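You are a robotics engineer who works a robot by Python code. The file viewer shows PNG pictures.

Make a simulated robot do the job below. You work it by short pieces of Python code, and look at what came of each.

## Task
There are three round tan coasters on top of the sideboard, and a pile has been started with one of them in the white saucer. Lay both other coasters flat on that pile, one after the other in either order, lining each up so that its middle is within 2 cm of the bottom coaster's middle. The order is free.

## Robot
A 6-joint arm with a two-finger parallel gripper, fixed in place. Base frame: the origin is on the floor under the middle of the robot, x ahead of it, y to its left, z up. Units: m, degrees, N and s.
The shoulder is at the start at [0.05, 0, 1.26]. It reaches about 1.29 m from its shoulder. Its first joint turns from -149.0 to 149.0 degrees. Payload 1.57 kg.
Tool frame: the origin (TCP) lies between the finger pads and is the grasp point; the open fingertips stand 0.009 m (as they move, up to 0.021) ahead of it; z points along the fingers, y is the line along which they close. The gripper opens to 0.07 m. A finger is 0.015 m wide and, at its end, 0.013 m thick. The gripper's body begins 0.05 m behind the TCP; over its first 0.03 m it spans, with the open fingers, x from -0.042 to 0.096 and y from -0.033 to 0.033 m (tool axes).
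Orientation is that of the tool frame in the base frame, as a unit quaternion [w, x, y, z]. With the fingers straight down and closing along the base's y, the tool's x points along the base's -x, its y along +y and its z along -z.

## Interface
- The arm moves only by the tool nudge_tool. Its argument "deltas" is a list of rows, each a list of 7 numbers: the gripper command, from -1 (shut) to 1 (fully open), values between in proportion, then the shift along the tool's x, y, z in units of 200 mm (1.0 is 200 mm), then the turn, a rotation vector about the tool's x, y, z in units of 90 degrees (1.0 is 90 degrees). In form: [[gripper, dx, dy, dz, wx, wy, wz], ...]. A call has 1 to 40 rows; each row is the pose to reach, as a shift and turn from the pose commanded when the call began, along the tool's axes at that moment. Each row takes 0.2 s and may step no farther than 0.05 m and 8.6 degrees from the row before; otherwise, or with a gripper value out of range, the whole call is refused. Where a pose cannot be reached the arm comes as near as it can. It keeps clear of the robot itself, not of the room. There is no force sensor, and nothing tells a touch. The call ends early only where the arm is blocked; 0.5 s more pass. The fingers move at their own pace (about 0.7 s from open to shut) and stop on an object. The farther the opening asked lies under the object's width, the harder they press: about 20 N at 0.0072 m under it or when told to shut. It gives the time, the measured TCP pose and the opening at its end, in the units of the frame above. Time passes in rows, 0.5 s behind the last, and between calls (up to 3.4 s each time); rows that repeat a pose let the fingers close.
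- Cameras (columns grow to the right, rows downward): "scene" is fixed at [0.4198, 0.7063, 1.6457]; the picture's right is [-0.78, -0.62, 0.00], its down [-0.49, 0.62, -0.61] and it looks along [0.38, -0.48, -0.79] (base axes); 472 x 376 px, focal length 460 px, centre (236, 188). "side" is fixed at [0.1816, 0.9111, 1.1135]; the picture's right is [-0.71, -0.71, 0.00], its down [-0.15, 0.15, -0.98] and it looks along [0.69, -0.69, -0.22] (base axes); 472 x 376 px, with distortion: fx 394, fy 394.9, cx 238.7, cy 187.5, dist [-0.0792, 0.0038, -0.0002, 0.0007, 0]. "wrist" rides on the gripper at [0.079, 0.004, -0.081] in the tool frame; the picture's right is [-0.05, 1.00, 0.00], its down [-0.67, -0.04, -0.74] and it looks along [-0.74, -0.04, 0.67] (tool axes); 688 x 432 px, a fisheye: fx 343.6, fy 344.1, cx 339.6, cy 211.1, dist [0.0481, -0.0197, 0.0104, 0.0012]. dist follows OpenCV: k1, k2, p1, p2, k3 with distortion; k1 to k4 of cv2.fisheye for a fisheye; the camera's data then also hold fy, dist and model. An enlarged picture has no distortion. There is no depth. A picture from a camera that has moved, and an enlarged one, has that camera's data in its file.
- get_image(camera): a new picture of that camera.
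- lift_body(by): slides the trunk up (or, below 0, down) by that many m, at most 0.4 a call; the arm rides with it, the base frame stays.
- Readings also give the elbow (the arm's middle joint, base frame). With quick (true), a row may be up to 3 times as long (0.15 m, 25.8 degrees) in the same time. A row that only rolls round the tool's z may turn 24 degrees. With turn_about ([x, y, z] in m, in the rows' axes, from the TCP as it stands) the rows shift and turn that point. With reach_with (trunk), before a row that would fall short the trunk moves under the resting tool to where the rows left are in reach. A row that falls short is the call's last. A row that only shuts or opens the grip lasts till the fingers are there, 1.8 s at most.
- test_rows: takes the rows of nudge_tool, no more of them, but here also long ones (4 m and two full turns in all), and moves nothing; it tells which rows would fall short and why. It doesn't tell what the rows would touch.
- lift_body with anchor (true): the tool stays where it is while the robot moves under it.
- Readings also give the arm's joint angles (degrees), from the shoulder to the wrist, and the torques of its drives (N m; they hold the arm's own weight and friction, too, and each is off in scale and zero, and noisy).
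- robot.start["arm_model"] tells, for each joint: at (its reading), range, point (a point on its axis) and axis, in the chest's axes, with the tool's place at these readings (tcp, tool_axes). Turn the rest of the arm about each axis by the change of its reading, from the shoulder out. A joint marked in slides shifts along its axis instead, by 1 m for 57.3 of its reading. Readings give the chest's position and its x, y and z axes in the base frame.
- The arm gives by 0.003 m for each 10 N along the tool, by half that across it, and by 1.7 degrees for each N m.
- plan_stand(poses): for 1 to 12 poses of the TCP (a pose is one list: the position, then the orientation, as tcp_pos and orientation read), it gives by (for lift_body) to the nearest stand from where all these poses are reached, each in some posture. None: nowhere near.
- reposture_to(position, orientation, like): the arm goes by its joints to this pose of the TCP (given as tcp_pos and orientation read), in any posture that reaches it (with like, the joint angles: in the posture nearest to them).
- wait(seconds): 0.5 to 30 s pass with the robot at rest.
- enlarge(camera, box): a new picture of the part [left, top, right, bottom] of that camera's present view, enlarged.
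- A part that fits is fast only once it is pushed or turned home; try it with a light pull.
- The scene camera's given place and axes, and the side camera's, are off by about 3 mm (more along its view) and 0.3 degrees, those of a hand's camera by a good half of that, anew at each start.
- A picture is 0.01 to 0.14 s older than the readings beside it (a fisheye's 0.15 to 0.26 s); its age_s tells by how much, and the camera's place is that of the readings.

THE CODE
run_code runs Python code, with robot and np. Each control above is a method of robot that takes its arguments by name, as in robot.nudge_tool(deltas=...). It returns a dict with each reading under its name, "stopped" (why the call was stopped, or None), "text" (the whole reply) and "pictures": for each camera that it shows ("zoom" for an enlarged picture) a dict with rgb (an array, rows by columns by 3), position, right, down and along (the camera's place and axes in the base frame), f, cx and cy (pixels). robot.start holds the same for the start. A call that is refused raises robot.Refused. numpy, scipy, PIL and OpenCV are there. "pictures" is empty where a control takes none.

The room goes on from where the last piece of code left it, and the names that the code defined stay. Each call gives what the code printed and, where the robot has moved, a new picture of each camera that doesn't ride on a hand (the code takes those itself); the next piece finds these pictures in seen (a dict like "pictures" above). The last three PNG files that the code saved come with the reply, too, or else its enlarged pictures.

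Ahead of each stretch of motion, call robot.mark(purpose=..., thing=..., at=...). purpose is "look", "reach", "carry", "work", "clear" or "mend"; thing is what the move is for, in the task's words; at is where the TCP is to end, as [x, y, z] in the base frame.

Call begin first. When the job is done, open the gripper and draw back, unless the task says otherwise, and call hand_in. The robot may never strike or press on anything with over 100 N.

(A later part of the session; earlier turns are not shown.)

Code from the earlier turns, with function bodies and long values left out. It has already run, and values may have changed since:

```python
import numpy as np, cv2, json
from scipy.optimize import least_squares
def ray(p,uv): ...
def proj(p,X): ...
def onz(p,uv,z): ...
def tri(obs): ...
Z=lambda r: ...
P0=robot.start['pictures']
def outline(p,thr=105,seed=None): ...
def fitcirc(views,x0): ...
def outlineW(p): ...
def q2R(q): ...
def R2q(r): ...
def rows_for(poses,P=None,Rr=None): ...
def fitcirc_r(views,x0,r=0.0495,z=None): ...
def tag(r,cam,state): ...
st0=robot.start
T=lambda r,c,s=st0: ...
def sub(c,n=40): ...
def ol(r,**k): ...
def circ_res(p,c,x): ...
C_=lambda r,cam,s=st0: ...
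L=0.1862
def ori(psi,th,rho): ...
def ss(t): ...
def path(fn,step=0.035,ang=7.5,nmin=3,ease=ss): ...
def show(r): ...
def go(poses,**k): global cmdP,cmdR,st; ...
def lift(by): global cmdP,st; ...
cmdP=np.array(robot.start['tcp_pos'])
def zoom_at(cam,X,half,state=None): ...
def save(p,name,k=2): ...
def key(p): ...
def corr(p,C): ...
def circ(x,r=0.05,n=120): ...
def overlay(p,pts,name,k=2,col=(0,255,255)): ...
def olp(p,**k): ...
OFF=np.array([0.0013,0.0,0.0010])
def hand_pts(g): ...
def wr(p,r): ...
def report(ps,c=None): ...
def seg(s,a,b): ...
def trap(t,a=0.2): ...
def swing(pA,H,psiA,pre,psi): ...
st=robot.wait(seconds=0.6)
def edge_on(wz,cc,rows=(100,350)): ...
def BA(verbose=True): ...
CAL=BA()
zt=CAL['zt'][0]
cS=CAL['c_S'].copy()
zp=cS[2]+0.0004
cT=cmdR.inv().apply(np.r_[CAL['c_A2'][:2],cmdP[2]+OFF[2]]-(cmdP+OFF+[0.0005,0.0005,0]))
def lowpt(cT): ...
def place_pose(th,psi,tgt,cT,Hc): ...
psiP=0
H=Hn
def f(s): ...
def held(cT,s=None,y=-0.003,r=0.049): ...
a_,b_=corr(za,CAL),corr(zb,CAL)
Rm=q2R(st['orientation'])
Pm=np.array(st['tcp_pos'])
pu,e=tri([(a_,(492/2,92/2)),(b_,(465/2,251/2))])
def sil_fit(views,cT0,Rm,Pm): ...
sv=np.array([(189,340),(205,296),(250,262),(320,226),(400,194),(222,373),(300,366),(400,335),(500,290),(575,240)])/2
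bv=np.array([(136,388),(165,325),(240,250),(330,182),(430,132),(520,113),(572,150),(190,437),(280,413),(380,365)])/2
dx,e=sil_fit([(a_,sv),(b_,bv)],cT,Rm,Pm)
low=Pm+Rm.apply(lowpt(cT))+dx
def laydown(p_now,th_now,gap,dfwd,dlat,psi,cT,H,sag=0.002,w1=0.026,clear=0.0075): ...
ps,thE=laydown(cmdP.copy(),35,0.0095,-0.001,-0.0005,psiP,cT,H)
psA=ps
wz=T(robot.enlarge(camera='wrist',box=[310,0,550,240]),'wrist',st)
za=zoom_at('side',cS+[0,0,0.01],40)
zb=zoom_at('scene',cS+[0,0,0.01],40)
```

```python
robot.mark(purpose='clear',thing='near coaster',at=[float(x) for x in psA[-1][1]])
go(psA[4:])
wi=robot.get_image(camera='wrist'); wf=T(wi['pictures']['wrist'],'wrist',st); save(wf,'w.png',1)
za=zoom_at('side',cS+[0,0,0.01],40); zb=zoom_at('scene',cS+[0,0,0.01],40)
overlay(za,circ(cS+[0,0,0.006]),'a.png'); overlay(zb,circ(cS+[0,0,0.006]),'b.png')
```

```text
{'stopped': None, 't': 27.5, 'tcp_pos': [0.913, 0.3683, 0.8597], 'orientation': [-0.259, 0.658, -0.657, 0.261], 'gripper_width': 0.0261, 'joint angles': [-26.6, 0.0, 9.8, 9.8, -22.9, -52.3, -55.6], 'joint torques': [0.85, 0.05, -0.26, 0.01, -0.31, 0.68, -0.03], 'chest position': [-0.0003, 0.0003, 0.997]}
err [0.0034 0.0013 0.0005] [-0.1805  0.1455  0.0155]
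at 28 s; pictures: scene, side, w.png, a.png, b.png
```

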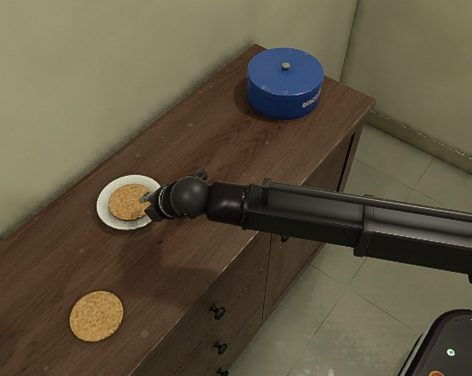

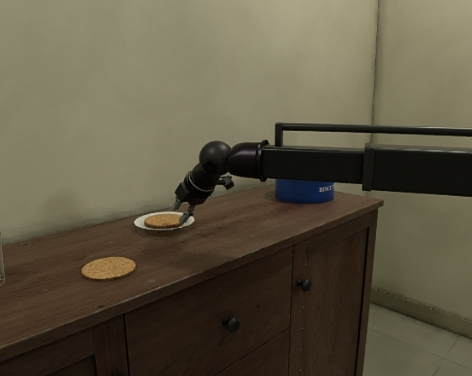

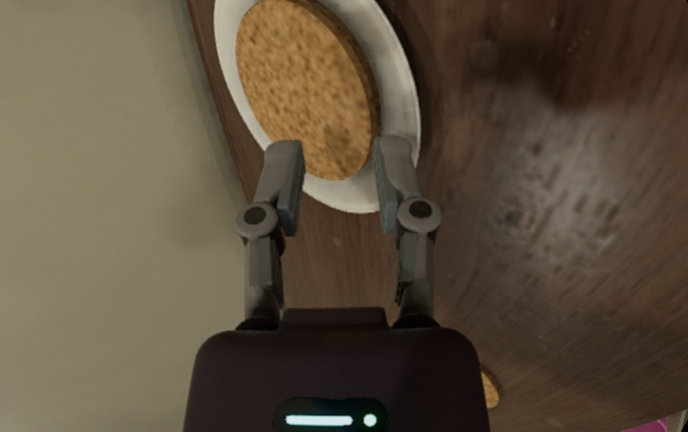

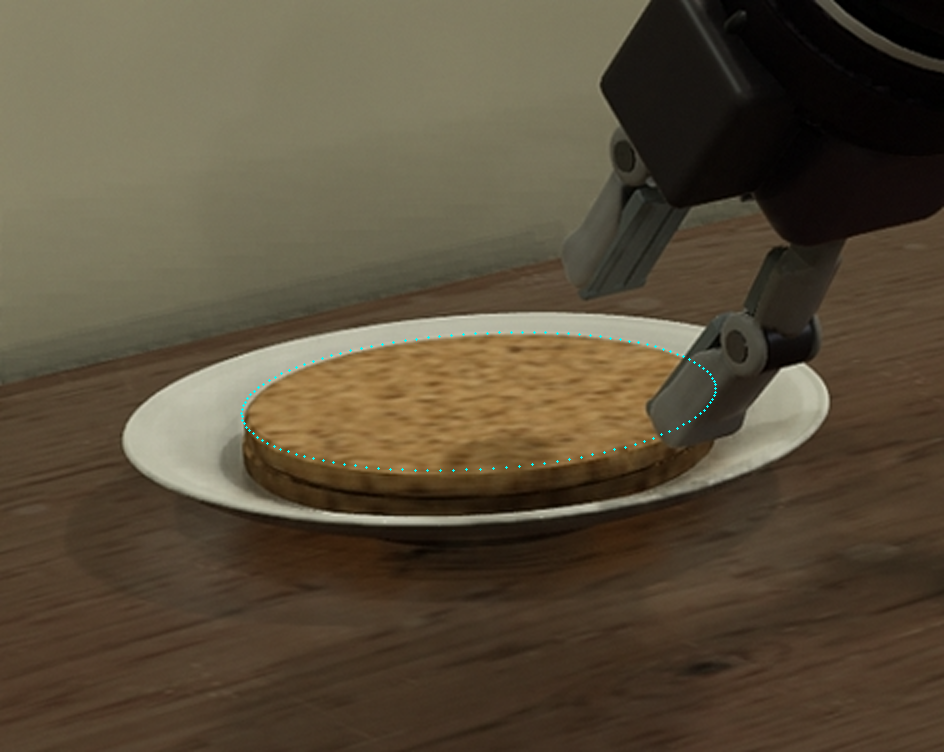

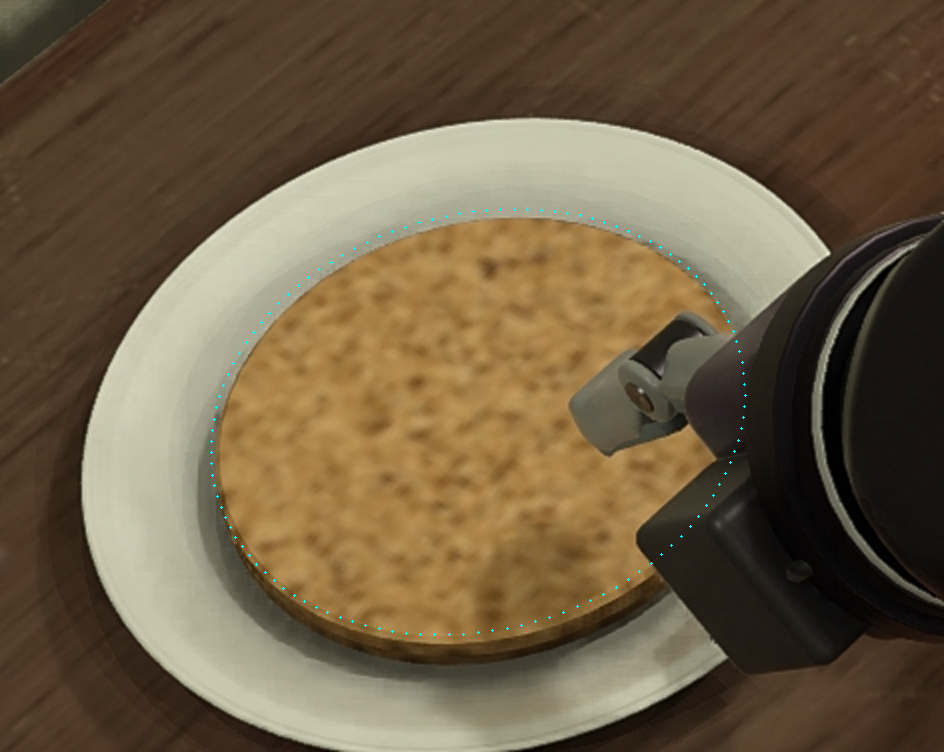

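```python
c=olp(zb,thr=105); c=c[c[:,0]<270]
xA,_=fitcirc_r([(corr(zb,CAL),c)],cS[:2],r=0.0498,z=cS[2]+0.006); print('A on pile',xA,xA-cS[:2])
print('glass',onz(corr(T(P0['side'],'side'),CAL),[(4,280),(0,286)],zt))
print('pink',onz(corr(wf,CAL),[(640,422),(665,420)],zt))
cB=CAL['c_B'].copy()
pB=np.array([cB[0]+0.056-OFF[0]-0.001,cB[1]-0.0005,0])
p0=cmdP.copy(); thB=80; g0=psA[-1][0]
def f(s):
    th=thE-9*seg(s,0,0.25)+(thB-thE+9)*seg(s,0.25,1.0)
    m=seg(s,0.03,0.88); xy=p0[:2]+(pB[:2]-p0[:2])*m+np.array([-0.012,0])*seg(s,0,0.2)*(1-seg(s,0.25,0.6))
    return (g0+(1-g0)*min(1,max(0,(s-0.3)/0.4)),np.r_[xy,H-L*np.sin(np.radians(th))],ori(0,th,-90*(1-seg(s,0.15,0.95))))
ps=path(f,step=0.04,ang=8.4,ease=lambda t:t)
print(len(ps)); report(ps,cB)
for g,p,r in ps[:10]:
    X=p+OFF+r.apply(hand_pts(g)); near=np.linalg.norm(X[:,:2]-cS[:2],axis=1)<0.085
    print('over saucer',(X[near,2].min()-0.8195) if near.any() else None)
print(robot.test_rows(deltas=rows_for(ps))['text'])
```

```text
A on pile [0.9797 0.3718] [-0.0023  0.0009]
glass [[0.9372 0.7578 0.7988]
 [0.9157 0.7701 0.7988]]
pink [[0.7223 0.4851 0.7988]
 [0.7163 0.4674 0.7988]]
23
p [0.9081 0.3672 0.8608] g -0.26 wrist r 0.816 az 27  low over top 0.0310 coaster 0.1522
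p [0.9046 0.3699 0.8649] g -0.26 wrist r 0.810 az 27  low over top 0.0349 coaster 0.1508
p [0.9005 0.3757 0.8703] g -0.26 wrist r 0.805 az 28  low over top 0.0402 coaster 0.1473
p [0.8974 0.3843 0.8758] g -0.26 wrist r 0.802 az 29  low over top 0.0456 coaster 0.1418
p [0.8963 0.3952 0.8798] g -0.26 wrist r 0.804 az 29  low over top 0.0494 coaster 0.1341
p [0.8958 0.4081 0.8808] g -0.26 wrist r 0.809 az 30  low over top 0.0501 coaster 0.1246
p [0.8959 0.4226 0.8792] g -0.24 wrist r 0.818 az 31  low over top 0.0482 coaster 0.1142
p [0.8967 0.4383 0.8758] g -0.11 wrist r 0.829 az 32  low over top 0.0433 coaster 0.1042
p [0.8979 0.455  0.871 ] g 0.03 wrist r 0.842 az 33  low over top 0.0376 coaster 0.0886
p [0.8994 0.4722 0.865 ] g 0.17 wrist r 0.857 az 33  low over top 0.0315 coaster 0.0687
p [0.9008 0.4896 0.8584] g 0.30 wrist r 0.874 az 34  low over top 0.0257 coaster 0.0494
p [0.9018 0.5067 0.8514] g 0.44 wrist r 0.891 az 35  low over top 0.0205 coaster 0.0322
p [0.9023 0.5234 0.8444] g 0.58 wrist r 0.908 az 35  low over top 0.0162 coaster 0.0147
p [0.9019 0.5391 0.8377] g 0.71 wrist r 0.925 az 36  low over top 0.0130 coaster 0.0073
p [0.9013 0.5535 0.8316] g 0.85 wrist r 0.941 az 36  low over top 0.0109 coaster 0.0051
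p [0.9007 0.5662 0.8263] g 0.99 wrist r 0.957 az 36  low over top 0.0097 coaster 0.0040
p [0.9002 0.577  0.8218] g 1.00 wrist r 0.971 az 36  low over top 0.0082 coaster 0.0025
p [0.8998 0.5853 0.8182] g 1.00 wrist r 0.984 az 37  low over top 0.0068 coaster 0.0024
p [0.8996 0.5909 0.8155] g 1.00 wrist r 0.994 az 36  low over top 0.0057 coaster 0.0063
p [0.8995 0.5935 0.8136] g 1.00 wrist r 1.001 az 36  low over top 0.0048 coaster 0.0091
p [0.8995 0.5936 0.8123] g 1.00 wrist r 1.006 az 36  low over top 0.0040 coaster 0.0100
p [0.8995 0.5936 0.8116] g 1.00 wrist r 1.009 az 36  low over top 0.0035 coaster 0.0101
p [0.8995 0.5936 0.8113] g 1.00 wrist r 1.010 az 36  low over top 0.0033 coaster 0.0101
over saucer 0.010323284011533707
over saucer 0.0142752647890525
over saucer 0.019555274263510336
over saucer 0.03488762173213833
over saucer 0.0388999005802545
over saucer 0.03968628995740475
over saucer 0.05810873863306398
over saucer 0.05575490641014602
over saucer 0.06058990661894703
over saucer None
every row is in reach
at 28 s; pictures: scene, side
```

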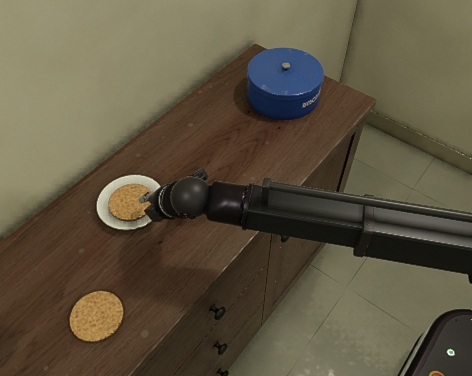

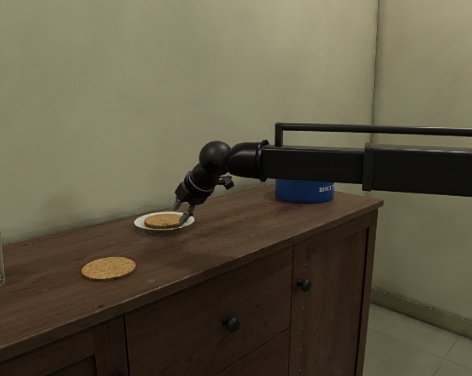

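```python
def f(s):
    th=thE-8*seg(s,0,0.22)+(thB-thE+8)*seg(s,0.3,1.0)
    m=seg(s,0.03,0.72); xy=p0[:2]+(pB[:2]-p0[:2])*m+np.array([-0.012,0])*seg(s,0,0.2)*(1-seg(s,0.2,0.5))+np.array([0.008,0])*seg(s,0.3,0.6)*(1-seg(s,0.7,1))
    return (g0+(1-g0)*min(1,max(0,(s-0.3)/0.35)),np.r_[xy,H-L*np.sin(np.radians(th))],ori(0,th,-90*(1-trap(min(1,max(0,(s-0.08)/0.77)),0.25))))
ps=path(f,step=0.04,ang=8.4,ease=lambda t:t)
print(len(ps)); report(ps,cB)
print(robot.test_rows(deltas=rows_for(ps))['text'])
pz=robot.enlarge(camera='wrist',box=[580,350,688,432])
print('pink on floor',onz(corr(wf,CAL),[(640,425),(665,422)],0.0))
```

```text
22
p [0.908  0.3673 0.8612] g -0.26 wrist r 0.816 az 27  low over top 0.0313 coaster 0.1521
p [0.9042 0.372  0.866 ] g -0.26 wrist r 0.810 az 27  low over top 0.0360 coaster 0.1492
p [0.8998 0.3815 0.8718] g -0.26 wrist r 0.806 az 28  low over top 0.0416 coaster 0.1426
p [0.8966 0.3951 0.8767] g -0.26 wrist r 0.806 az 29  low over top 0.0461 coaster 0.1329
p [0.8959 0.412  0.8783] g -0.26 wrist r 0.813 az 30  low over top 0.0474 coaster 0.1210
p [0.8965 0.4314 0.8783] g -0.26 wrist r 0.823 az 32  low over top 0.0472 coaster 0.1099
p [0.898  0.4525 0.8781] g -0.19 wrist r 0.836 az 33  low over top 0.0465 coaster 0.0969
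p [0.9005 0.4747 0.8758] g -0.03 wrist r 0.852 az 34  low over top 0.0434 coaster 0.0764
p [0.9035 0.497  0.8716] g 0.13 wrist r 0.870 az 35  low over top 0.0392 coaster 0.0579
p [0.9062 0.5188 0.8657] g 0.30 wrist r 0.889 az 36  low over top 0.0344 coaster 0.0390
p [0.9078 0.5392 0.8588] g 0.46 wrist r 0.908 az 36  low over top 0.0295 coaster 0.0256
p [0.9084 0.5574 0.8513] g 0.62 wrist r 0.926 az 37  low over top 0.0252 coaster 0.0194
p [0.9084 0.5727 0.8437] g 0.79 wrist r 0.943 az 37  low over top 0.0216 coaster 0.0160
p [0.9079 0.5844 0.8365] g 0.95 wrist r 0.958 az 38  low over top 0.0190 coaster 0.0164
p [0.9075 0.5916 0.8301] g 1.00 wrist r 0.971 az 38  low over top 0.0164 coaster 0.0172
p [0.9073 0.5936 0.8245] g 1.00 wrist r 0.982 az 37  low over top 0.0133 coaster 0.0175
p [0.9063 0.5936 0.82  ] g 1.00 wrist r 0.990 az 37  low over top 0.0104 coaster 0.0168
p [0.9047 0.5936 0.8166] g 1.00 wrist r 0.997 az 37  low over top 0.0078 coaster 0.0154
p [0.9029 0.5936 0.8141] g 1.00 wrist r 1.002 az 36  low over top 0.0057 coaster 0.0136
p [0.9012 0.5936 0.8125] g 1.00 wrist r 1.006 az 36  low over top 0.0043 coaster 0.0118
p [0.9    0.5936 0.8116] g 1.00 wrist r 1.009 az 36  low over top 0.0036 coaster 0.0106
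p [0.8995 0.5936 0.8113] g 1.00 wrist r 1.010 az 36  low over top 0.0033 coaster 0.0101
every row is in reach
pink on floor [[-0.1962  1.865   0.    ]
 [-0.2348  1.7158  0.    ]]
at 28 s; pictures: scene, side, 099_zoom.png
```

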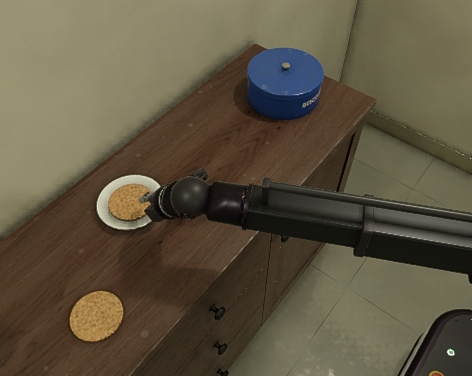

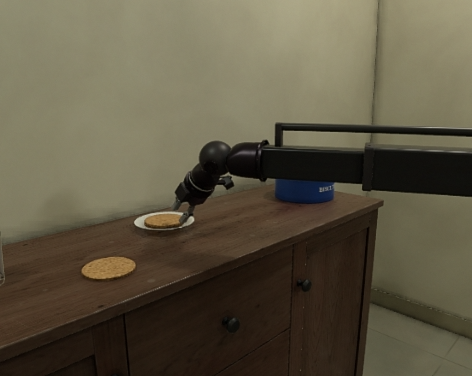

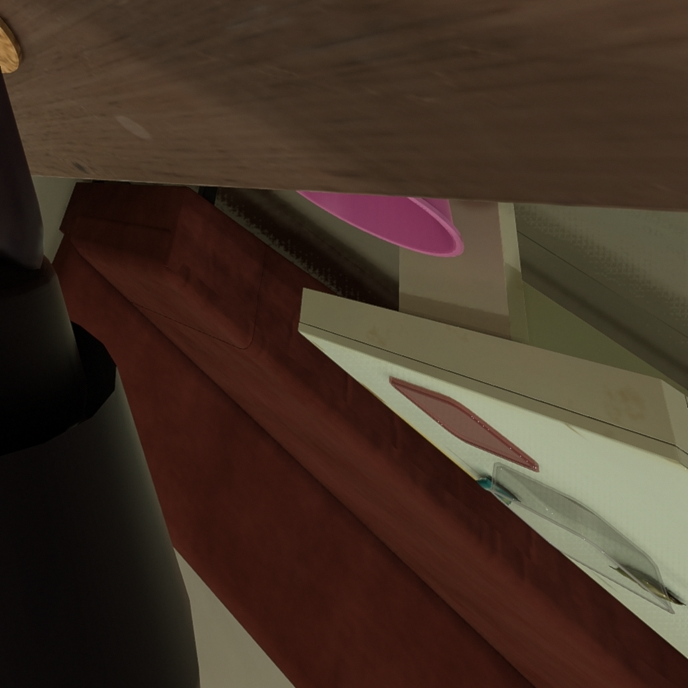

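```python
robot.mark(purpose='reach',thing='far coaster',at=[float(x) for x in ps[-1][1]])
go(ps)
st5=st
wi=robot.get_image(camera='wrist'); wf=T(wi['pictures']['wrist'],'wrist',st)
za=zoom_at('side',cmdP+[-0.03,0,0.005],45); zb=zoom_at('scene',cmdP+[-0.02,0,0.005],45)
def hand_marks(s=None):
    s=s or st
    return np.array(s['tcp_pos'])+q2R(s['orientation']).apply([[x,y,0.008] for x in(-0.0075,0.0075) for y in(-0.0354,0.0354)]+[[x,y,-0.0286] for x in(-0.0083,0.0083) for y in(-0.0459,0.0459)])
overlay(wf,np.r_[circ(cB,0.0498),hand_marks()],'w.png'); overlay(za,np.r_[circ(cB,0.0498),hand_marks()],'a.png'); overlay(zb,np.r_[circ(cB,0.0498),hand_marks()],'b.png')
```

```text
{'stopped': None, 't': 32.2, 'tcp_pos': [0.9023, 0.594, 0.8126], 'orientation': [0.087, 0.001, 0.996, 0.001], 'gripper_width': 0.0696, 'joint angles': [-35.9, 0.0, 15.2, 15.2, -5.9, -81.8, 36.5], 'joint torques': [0.25, 0.06, 0.0, 0.29, 0.0, 0.09, -0.03], 'chest position': [0.0002, -0.0011, 0.9948]}
err [0.0028 0.0004 0.0013] [ 0.1242  0.0158 -0.1042]
at 32 s; pictures: scene, side, w.png, a.png, b.png
```

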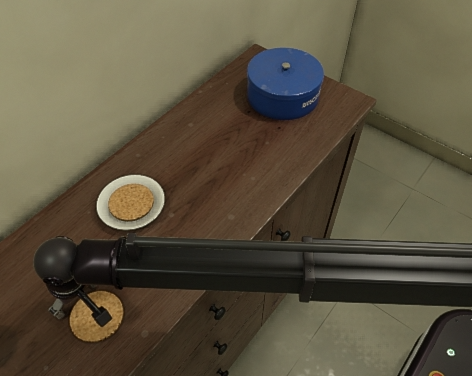

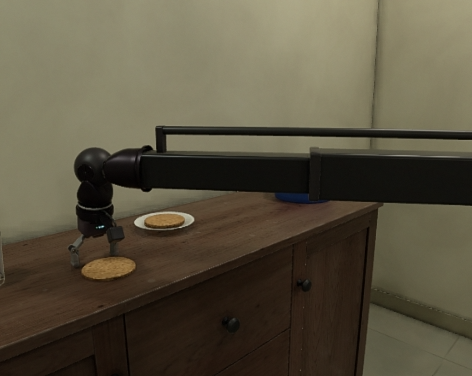

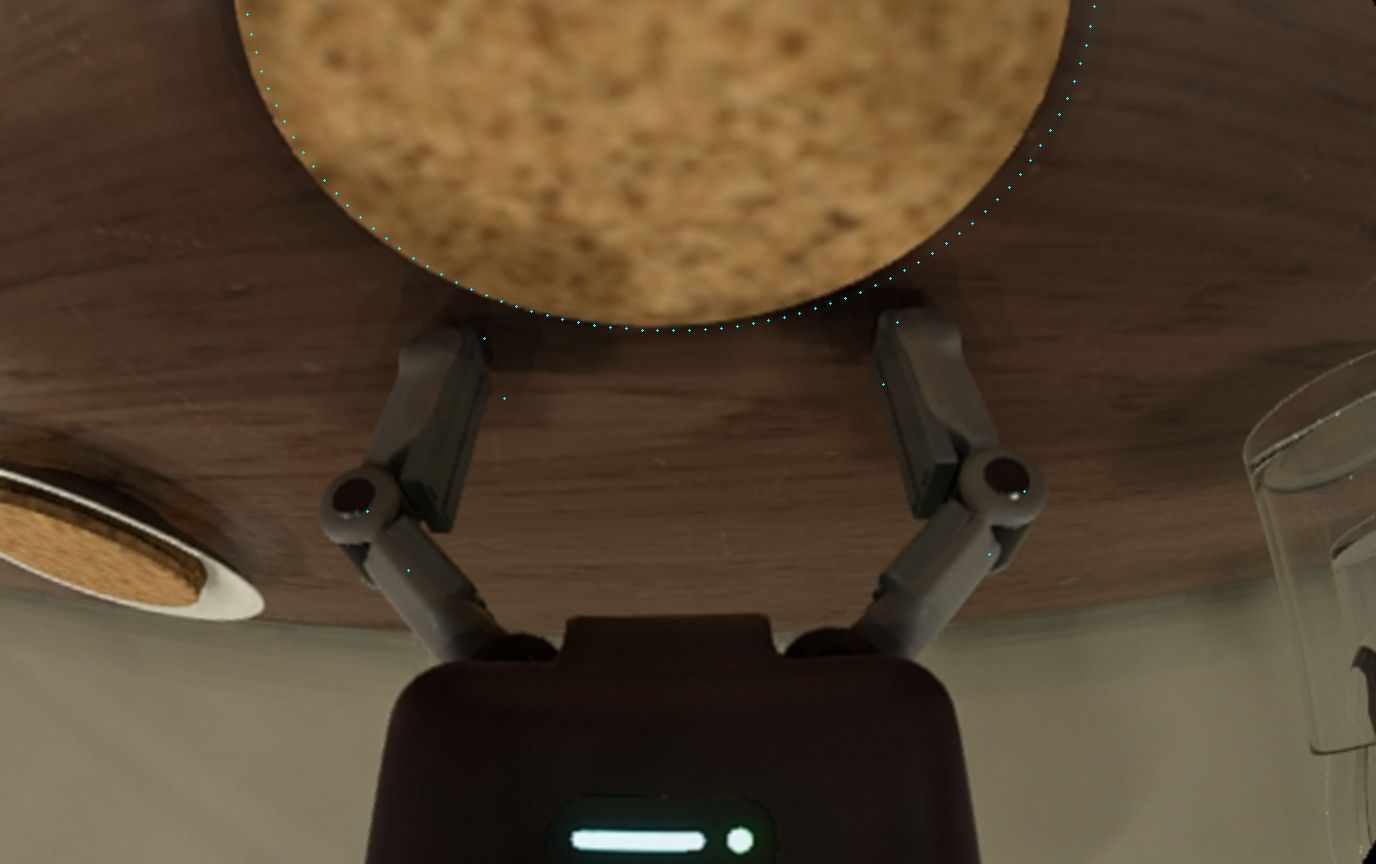

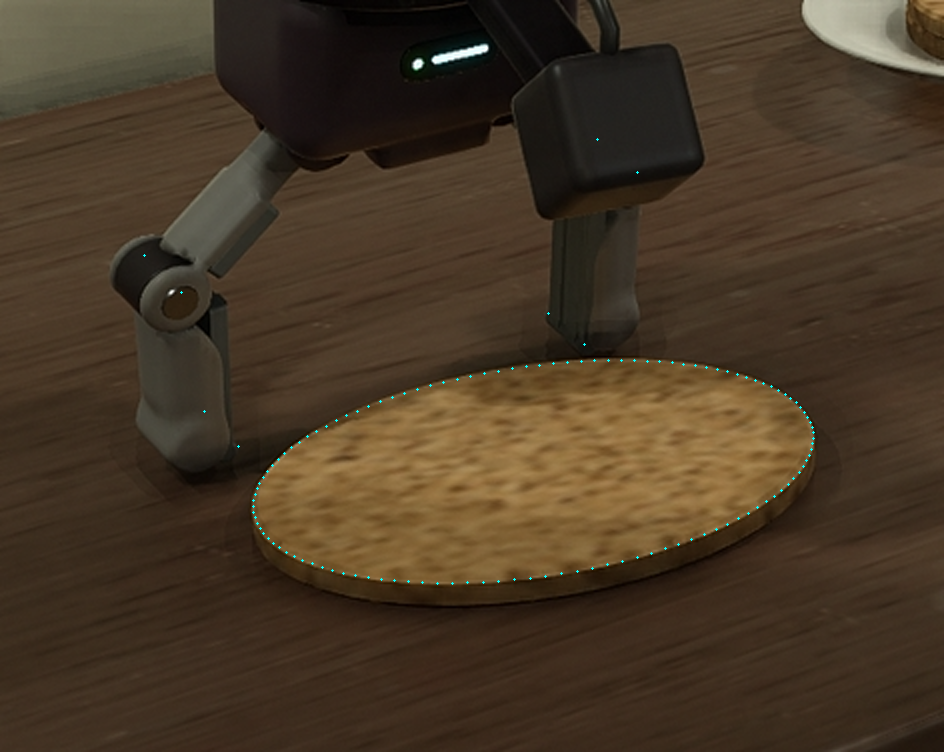

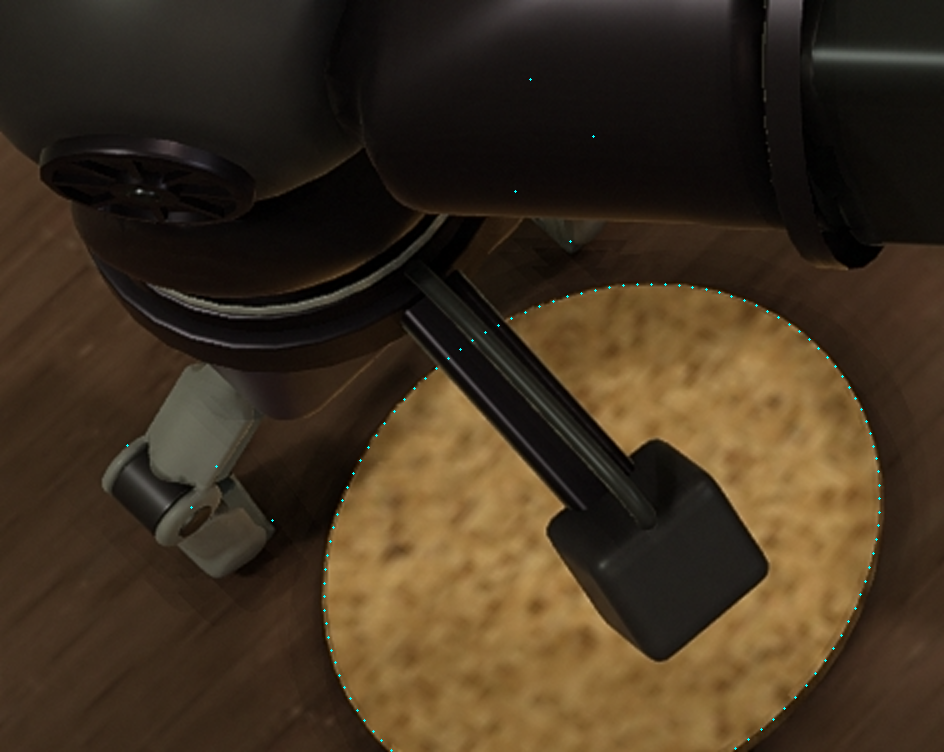

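```python
a_,b_=corr(za,CAL),corr(zb,CAL); hm=hand_marks()
pp,e=tri([(a_,(178/2,301/2)),(b_,(197/2,520/2))]); print('pin',pp,e,pp-hm[7])
pc,e=tri([(a_,(584/2,350/2)),(b_,(571/2,249/2))]); print('corner',pc,e,pc-hm[2])
Rm=q2R(st['orientation'])
tcp_f=pp-Rm.apply([0.0083,0.0459,-0.0286]); print('tcp by fixed',tcp_f,'vs cmd',tcp_f-cmdP, 'gap when vertical',tcp_f[2]-L*(1-np.sin(np.radians(80)))-0.008-(cB[2]-0.0057))
# hand camera: use its own place, express in tool frame
w=corr(wf,CAL); camT=q2R(st0['orientation']).inv().apply(P0['wrist']['position']-np.array(st0['tcp_pos']))+CAL['wrist'][:3]
tcp_w=w['position']-Rm.apply(camT)
im=cv2.GaussianBlur(wf['rgb'],(0,0),0.7).astype(int)
m=((im[...,1]-im[...,2]>22)&(im[...,1]>55)).astype(np.uint8); m=cv2.morphologyEx(m,cv2.MORPH_CLOSE,np.ones((5,5),np.uint8))
cs,_=cv2.findContours(m,cv2.RETR_EXTERNAL,cv2.CHAIN_APPROX_NONE); c=max(cs,key=cv2.contourArea)[:,0,:]+0.5; c=sub(c[c[:,1]>4],80)
x,e=fitcirc_r([(w,c)],cB,r=0.0498); print('B by hand cam, rel. TCP',x-tcp_w,e,'gap when vertical',(tcp_w-x)[2]-L*(1-np.sin(np.radians(80)))-0.008+0.0052)
print('B by fixed, rel TCP',cB-tcp_f)
```

```text
pin [0.887  0.641  0.8387] [np.float64(0.00036189474307016364), np.float64(0.00036189474307026)] [-0.0023  0.0011 -0.0007]
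corner [0.8952 0.5593 0.8027] [np.float64(0.00014090734363357083), np.float64(0.00014090734363375091)] [-0.0011  0.0007 -0.0007]
tcp by fixed [0.9    0.5951 0.8119] vs cmd [0.0006 0.0016 0.0005] gap when vertical 0.0021821339740458745
B by hand cam, rel. TCP [-0.0555 -0.0001 -0.0074] 0.18015243487144714 gap when vertical 0.0017797556836825707
B by fixed, rel TCP [-0.0543 -0.0011 -0.0073]
at 32 s; pictures: none, as the robot has not moved
```

```python
p0=cmdP.copy(); p1=np.array([0.7775,cmdP[1]-0.0005,H-L])
def f(s):
    th=80+10*ss(s/0.12)
    return (1,np.r_[p0[:2]+(p1[:2]-p0[:2])*s,H-L*np.sin(np.radians(th))],ori(0,th,0))
ps=path(f,step=0.017,ang=6); print(len(ps))
robot.mark(purpose='work',thing='far coaster',at=[float(x) for x in p1])
go(ps)
wi=robot.get_image(camera='wrist'); wf=T(wi['pictures']['wrist'],'wrist',st); save(wf,'w.png',1)
za=zoom_at('side',cmdP+[-0.03,0,0.005],50); zb=zoom_at('scene',cmdP+[-0.03,0,0.0],45)
cB2=np.r_[0.736,0.5945,cB[2]]
edge=np.array([[0.719,y,zt-0.001] for y in np.arange(0.3,0.9,0.005)])
overlay(za,np.r_[circ(cB2,0.0498),edge],'a.png'); overlay(zb,np.r_[circ(cB2,0.0498),edge],'b.png')
```

```text
13
{'stopped': None, 't': 35.1, 'tcp_pos': [0.7796, 0.5924, 0.8094], 'orientation': [0.0, 0.001, 1.0, 0.0], 'gripper_width': 0.0696, 'joint angles': [-39.1, 0.0, 13.2, 13.2, -0.1, -90.0, 39.2], 'joint torques': [0.18, 0.04, 0.11, 0.4, 0.05, -0.03, 0.01], 'chest position': [0.0001, -0.0005, 0.9967]}
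err [ 0.0021 -0.0007  0.0009] [ 0.      0.     -0.1146]
at 35 s; pictures: scene, side, w.png, a.png, b.png
```

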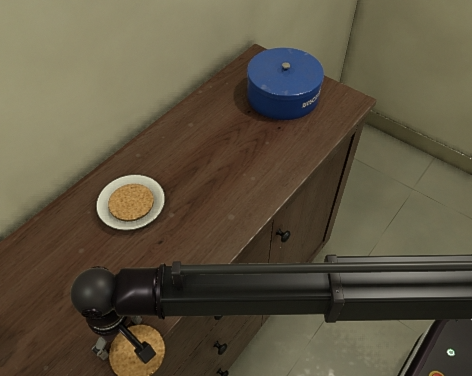

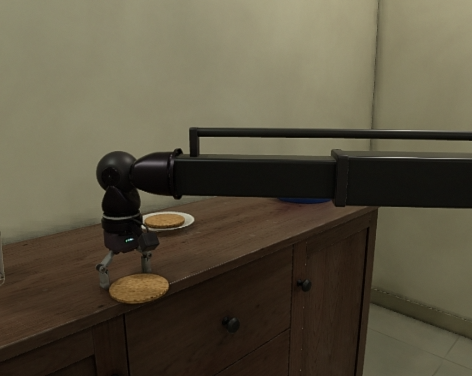

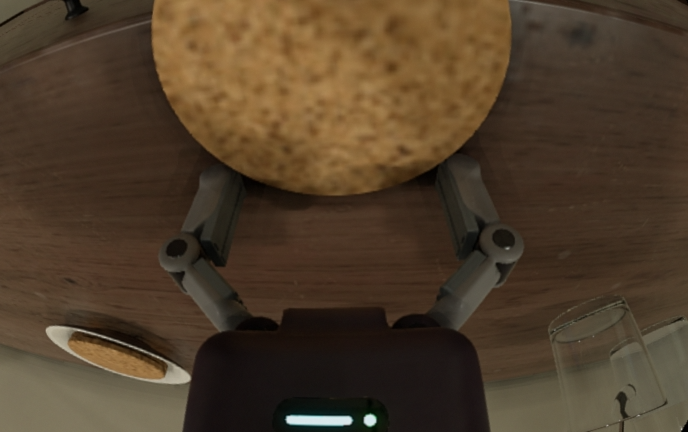

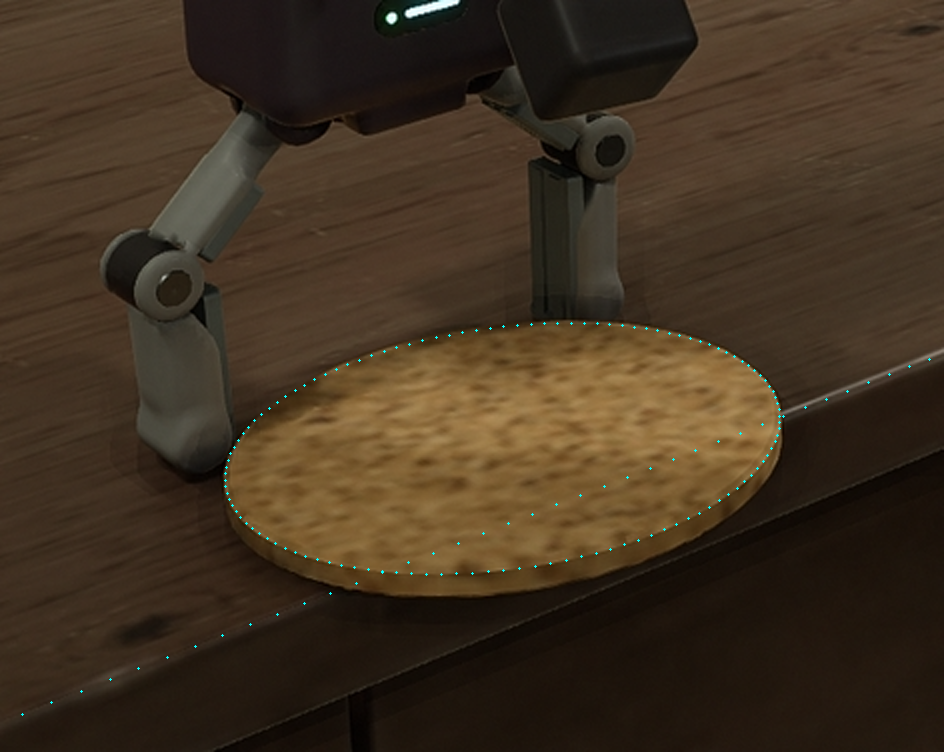

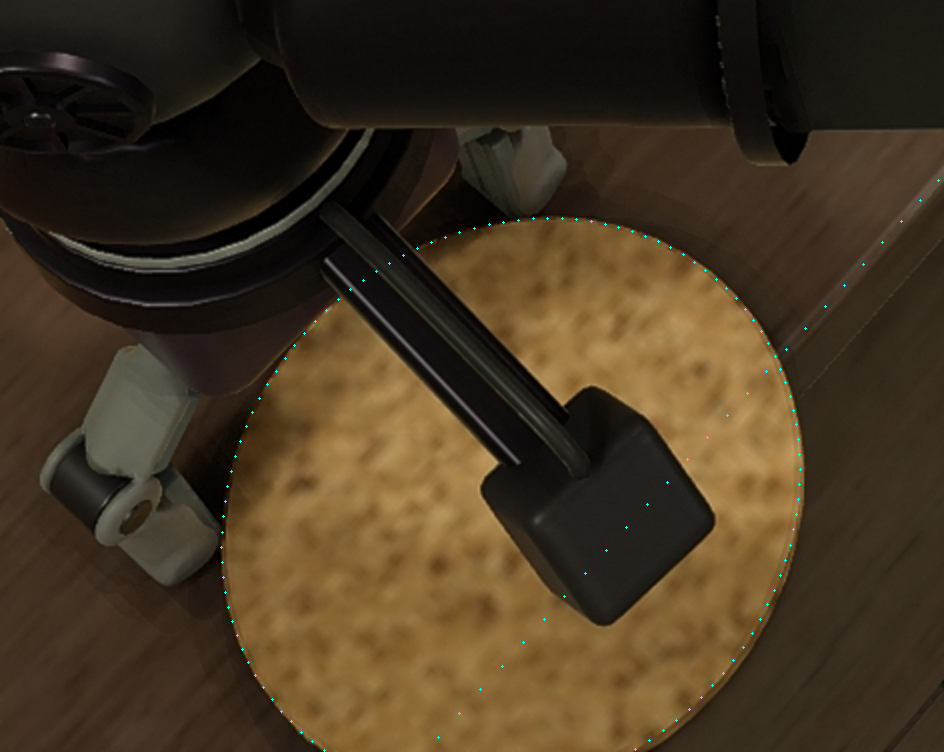

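```python
OFFB=np.array([0.0008,0.0012,0.0005])
grB=cB2-OFFB-np.array([0.053,0,0]); grB[2]=0.8028
preB=grB-[0.019,0,0]
ps=path(swing(cmdP.copy(),H,0,preB,0),step=0.04,ang=8.3,ease=trap)
print(len(ps)); report(ps[:10],cB2)
robot.mark(purpose='reach',thing='far coaster',at=[float(x) for x in grB])
go(ps)
zb=zoom_at('side',cB2,45)
xx,e=fitcirc_r([(corr(zb,CAL),olp(zb,thr=105))],cB2[:2],r=0.0498,z=cB2[2]); print('coaster',xx,e)
if np.linalg.norm(xx-cB2[:2])<0.005:
    lift(grB[2]-cmdP[2]); H=cmdP[2]
za=zoom_at('side',cmdP+[0.03,0,0],55); zb=zoom_at('scene',cmdP+[0.03,0,0],45)
overlay(za,np.r_[circ(cB2,0.0498),hand_marks()],'a.png'); overlay(zb,np.r_[circ(cB2,0.0498),hand_marks()],'b.png')
wz=T(robot.enlarge(camera='wrist',box=[230,20,450,240]),'wrist',st); save(wz,'w.png',1)
```

```text
26
p [0.7786 0.5931 0.8085] g 1.00 wrist r 0.938 az 39  low over top 0.0016 coaster 0.0000
p [0.7812 0.5931 0.8086] g 1.00 wrist r 0.937 az 39  low over top 0.0015 coaster 0.0017
p [0.7843 0.5931 0.8089] g 1.00 wrist r 0.934 az 39  low over top 0.0016 coaster 0.0043
p [0.7868 0.5931 0.8098] g 1.00 wrist r 0.929 az 40  low over top 0.0021 coaster 0.0066
p [0.7883 0.5931 0.8116] g 1.00 wrist r 0.921 az 40  low over top 0.0033 coaster 0.0078
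p [0.7882 0.5931 0.8146] g 1.00 wrist r 0.911 az 41  low over top 0.0054 coaster 0.0070
p [0.7855 0.5931 0.8187] g 1.00 wrist r 0.898 az 41  low over top 0.0080 coaster 0.0046
p [0.7809 0.5931 0.8238] g 1.00 wrist r 0.885 az 42  low over top 0.0111 coaster 0.0063
p [0.7747 0.5931 0.8298] g 1.00 wrist r 0.871 az 43  low over top 0.0144 coaster 0.0087
p [0.7672 0.5931 0.8368] g 1.00 wrist r 0.857 az 44  low over top 0.0182 coaster 0.0124
{'stopped': None, 't': 40.7, 'tcp_pos': [0.6656, 0.5962, 0.9962], 'orientation': [-0.499, 0.5, -0.5, 0.5], 'gripper_width': 0.0696, 'joint angles': [-54.2, 0.0, 7.3, 7.3, -90.0, -54.1, -0.1], 'joint torques': [-0.23, 0.04, -0.41, -0.08, -0.87, -0.03, 0.02], 'chest position': [-0.0, -0.0004, 0.9966]}
err [0.0024 0.0029 0.0015] [-0.0573  0.0573 -0.0573]
coaster [0.736 0.594] 0.34693468721075077
{'stopped': None, 't': 43.4, 'tcp_pos': [0.6648, 0.5953, 0.805], 'orientation': [-0.5, 0.5, -0.5, 0.501], 'gripper_width': 0.0696, 'joint angles': [-54.2, 0.0, 7.3, 7.3, -90.1, -54.1, 0.0], 'joint torques': [-0.09, 0.06, -0.18, 0.11, -0.76, 0.02, -0.04], 'chest position': [0.0003, -0.0001, 0.8048]}
err [0.0016 0.002  0.0022] [-0.0573 -0.0573 -0.0573]
at 43 s; pictures: scene, side, a.png, b.png, w.png
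```

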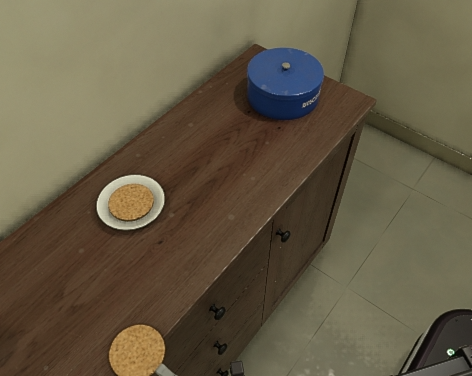

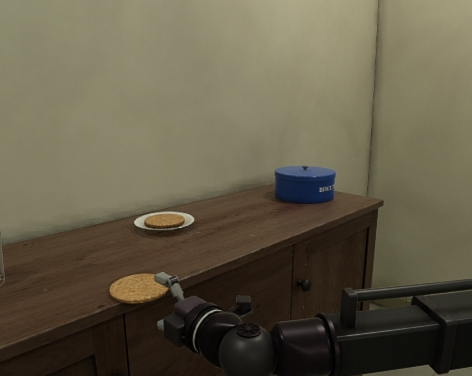

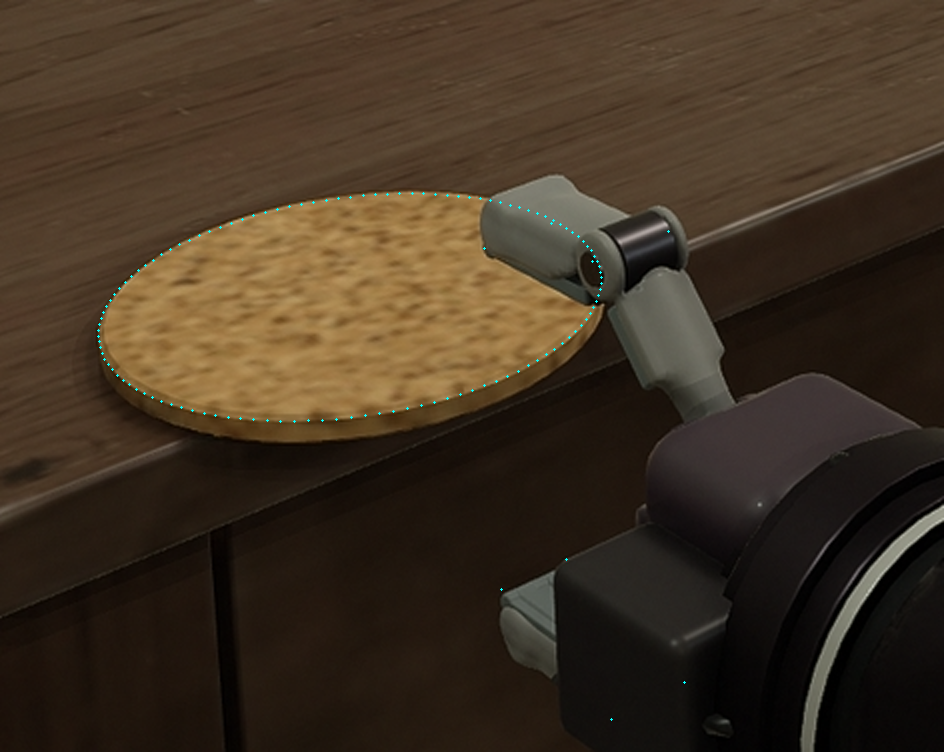

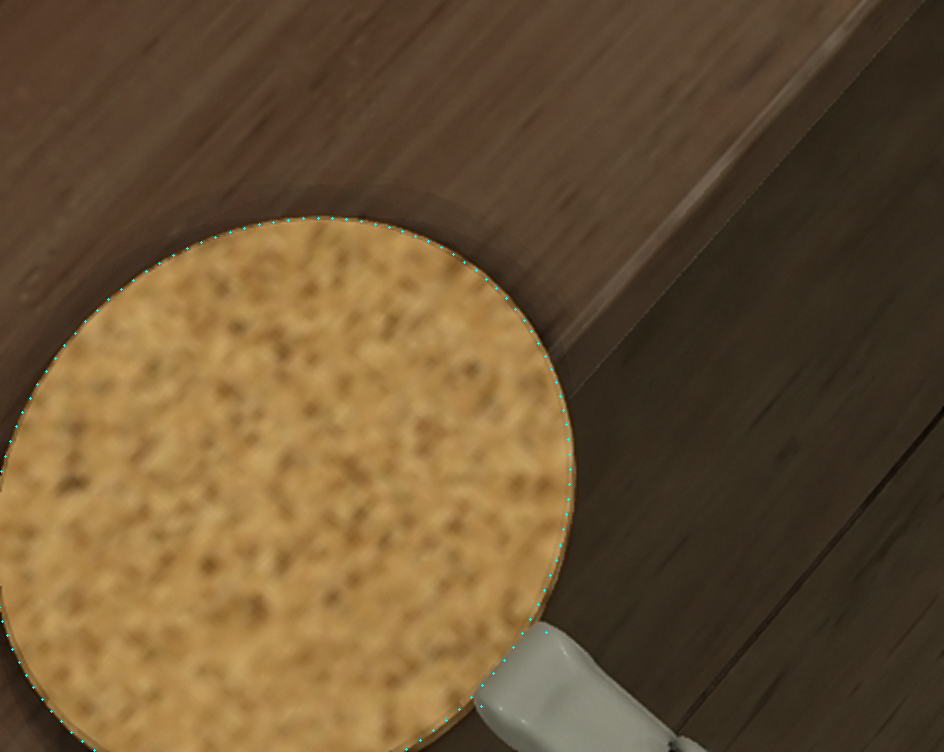

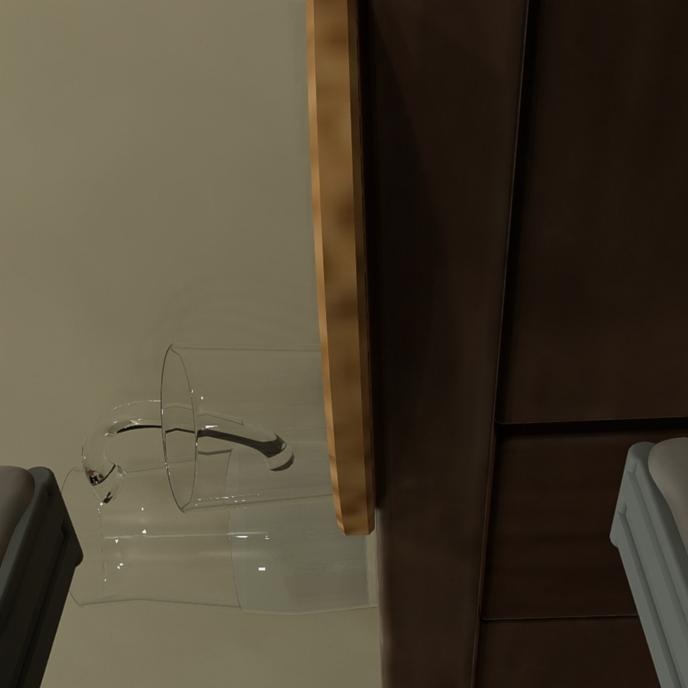

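```python
p0=cmdP.copy(); grB2=grB+[0,-0.0007,0]
ps=[(1-1.5*s,p0+(grB2-p0)*s,ori(0,0,-90)) for s in (0.2,0.55,0.87,1.0)]
ps+=[(-1,ps[-1][1],ps[-1][2])]
robot.mark(purpose='reach',thing='far coaster',at=[float(x) for x in grB2])
go(ps)
wi=robot.get_image(camera='wrist'); wf=T(wi['pictures']['wrist'],'wrist',st); save(wf,'w.png',1)
za=zoom_at('side',cmdP+[0.03,0,0],55); overlay(za,circ(cB2,0.0498),'a.png')
```

```text
{'stopped': None, 't': 44.8, 'tcp_pos': [0.6847, 0.5943, 0.8045], 'orientation': [-0.499, 0.501, -0.5, 0.5], 'gripper_width': 0.006, 'joint angles': [-53.0, 0.0, 7.6, 7.6, -89.8, -52.9, -0.2], 'joint torques': [0.46, 0.08, -0.34, -0.05, -0.85, 0.03, 0.0], 'chest position': [0.0003, 0.0, 0.8048]}
err [0.0025 0.0017 0.0017] [-0.1146  0.1146  0.    ]
at 45 s; pictures: scene, side, w.png, a.png
```

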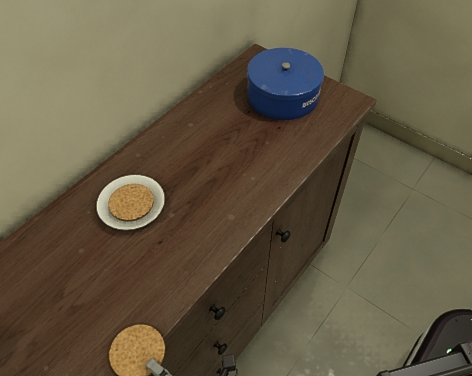

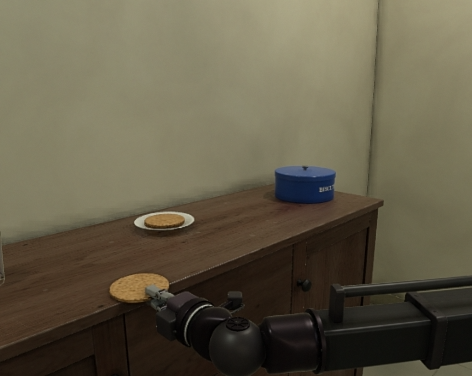

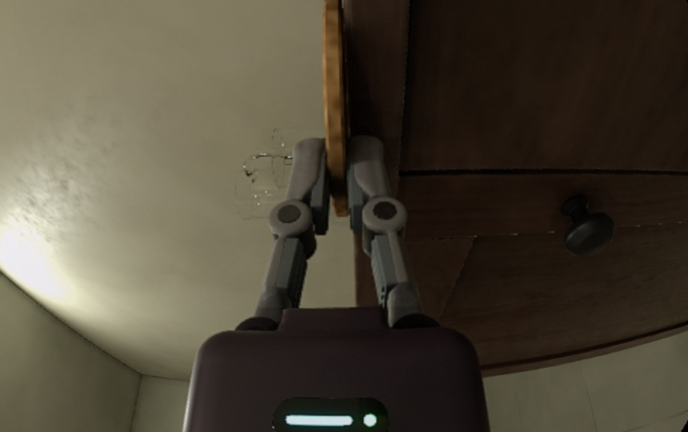

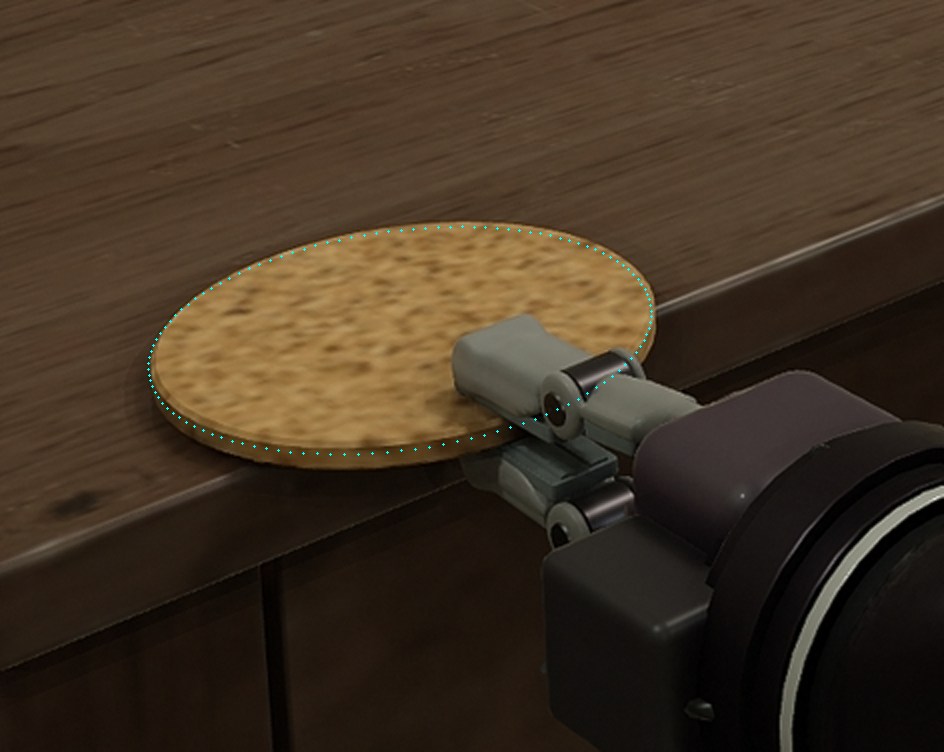

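```python
cT2=np.array([0.0,0,0.0528]); Hn=0.9947+0.006
cS2=np.r_[xA,cS[2]+0.006]; zp2=zp+0.006
tgt=np.r_[cS2[0]+0.049-0.0035,cS[1]-0.0005,0]
robot.mark(purpose='carry',thing='far coaster',at=[float(x) for x in place_pose(37.2,0,tgt,cT2,Hn)[0]])
lift(Hn-H); H=Hn
p0=cmdP.copy(); p1,_=place_pose(35,0,tgt,cT2,H)
def f(s):
    th=35*seg(s,0.15,1.0)
    return (-1,np.r_[p0[:2]+(p1[:2]-p0[:2])*s,H-L*np.sin(np.radians(th))],ori(0,th,-90))
ps=path(f,step=0.04,ang=7.5); print(len(ps))
go(ps)
wz=T(robot.enlarge(camera='wrist',box=[310,0,550,240]),'wrist',st); save(wz,'w.png',1)
za=zoom_at('side',cS+[-0.02,0,0.02],44); zb=zoom_at('scene',cS+[-0.02,0,0.02],44)
overlay(za,np.r_[held(cT2)+dx,circ(cS2,0.0495)],'a.png'); overlay(zb,np.r_[held(cT2)+dx,circ(cS2,0.0495)],'b.png')
```

```text
{'stopped': None, 't': 47.5, 'tcp_pos': [0.6832, 0.5943, 1.0012], 'orientation': [0.501, -0.5, 0.498, -0.501], 'gripper_width': 0.006, 'joint angles': [-53.0, 0.0, 7.6, 7.6, -90.2, -52.9, 0.1], 'joint torques': [-0.13, 0.07, -0.26, 0.03, -0.93, 0.01, 0.02], 'chest position': [-0.0002, -0.0003, 1.0009]}
err [0.001  0.0017 0.0005] [-0.1146 -0.2292  0.1146]
15
{'stopped': None, 't': 51.0, 'tcp_pos': [0.9459, 0.3725, 0.8956], 'orientation': [-0.329, 0.626, -0.626, 0.328], 'gripper_width': 0.006, 'joint angles': [-26.6, 0.0, 10.1, 10.1, -32.7, -42.6, -48.8], 'joint torques': [-0.25, 0.1, -0.11, 0.15, -0.46, 0.76, 0.03], 'chest position': [-0.0001, -0.0004, 1.0012]}
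err [0.0037 0.0021 0.0017] [ 0.0719 -0.3774  0.0374]
at 51 s; pictures: scene, side, w.png, a.png, b.png
```

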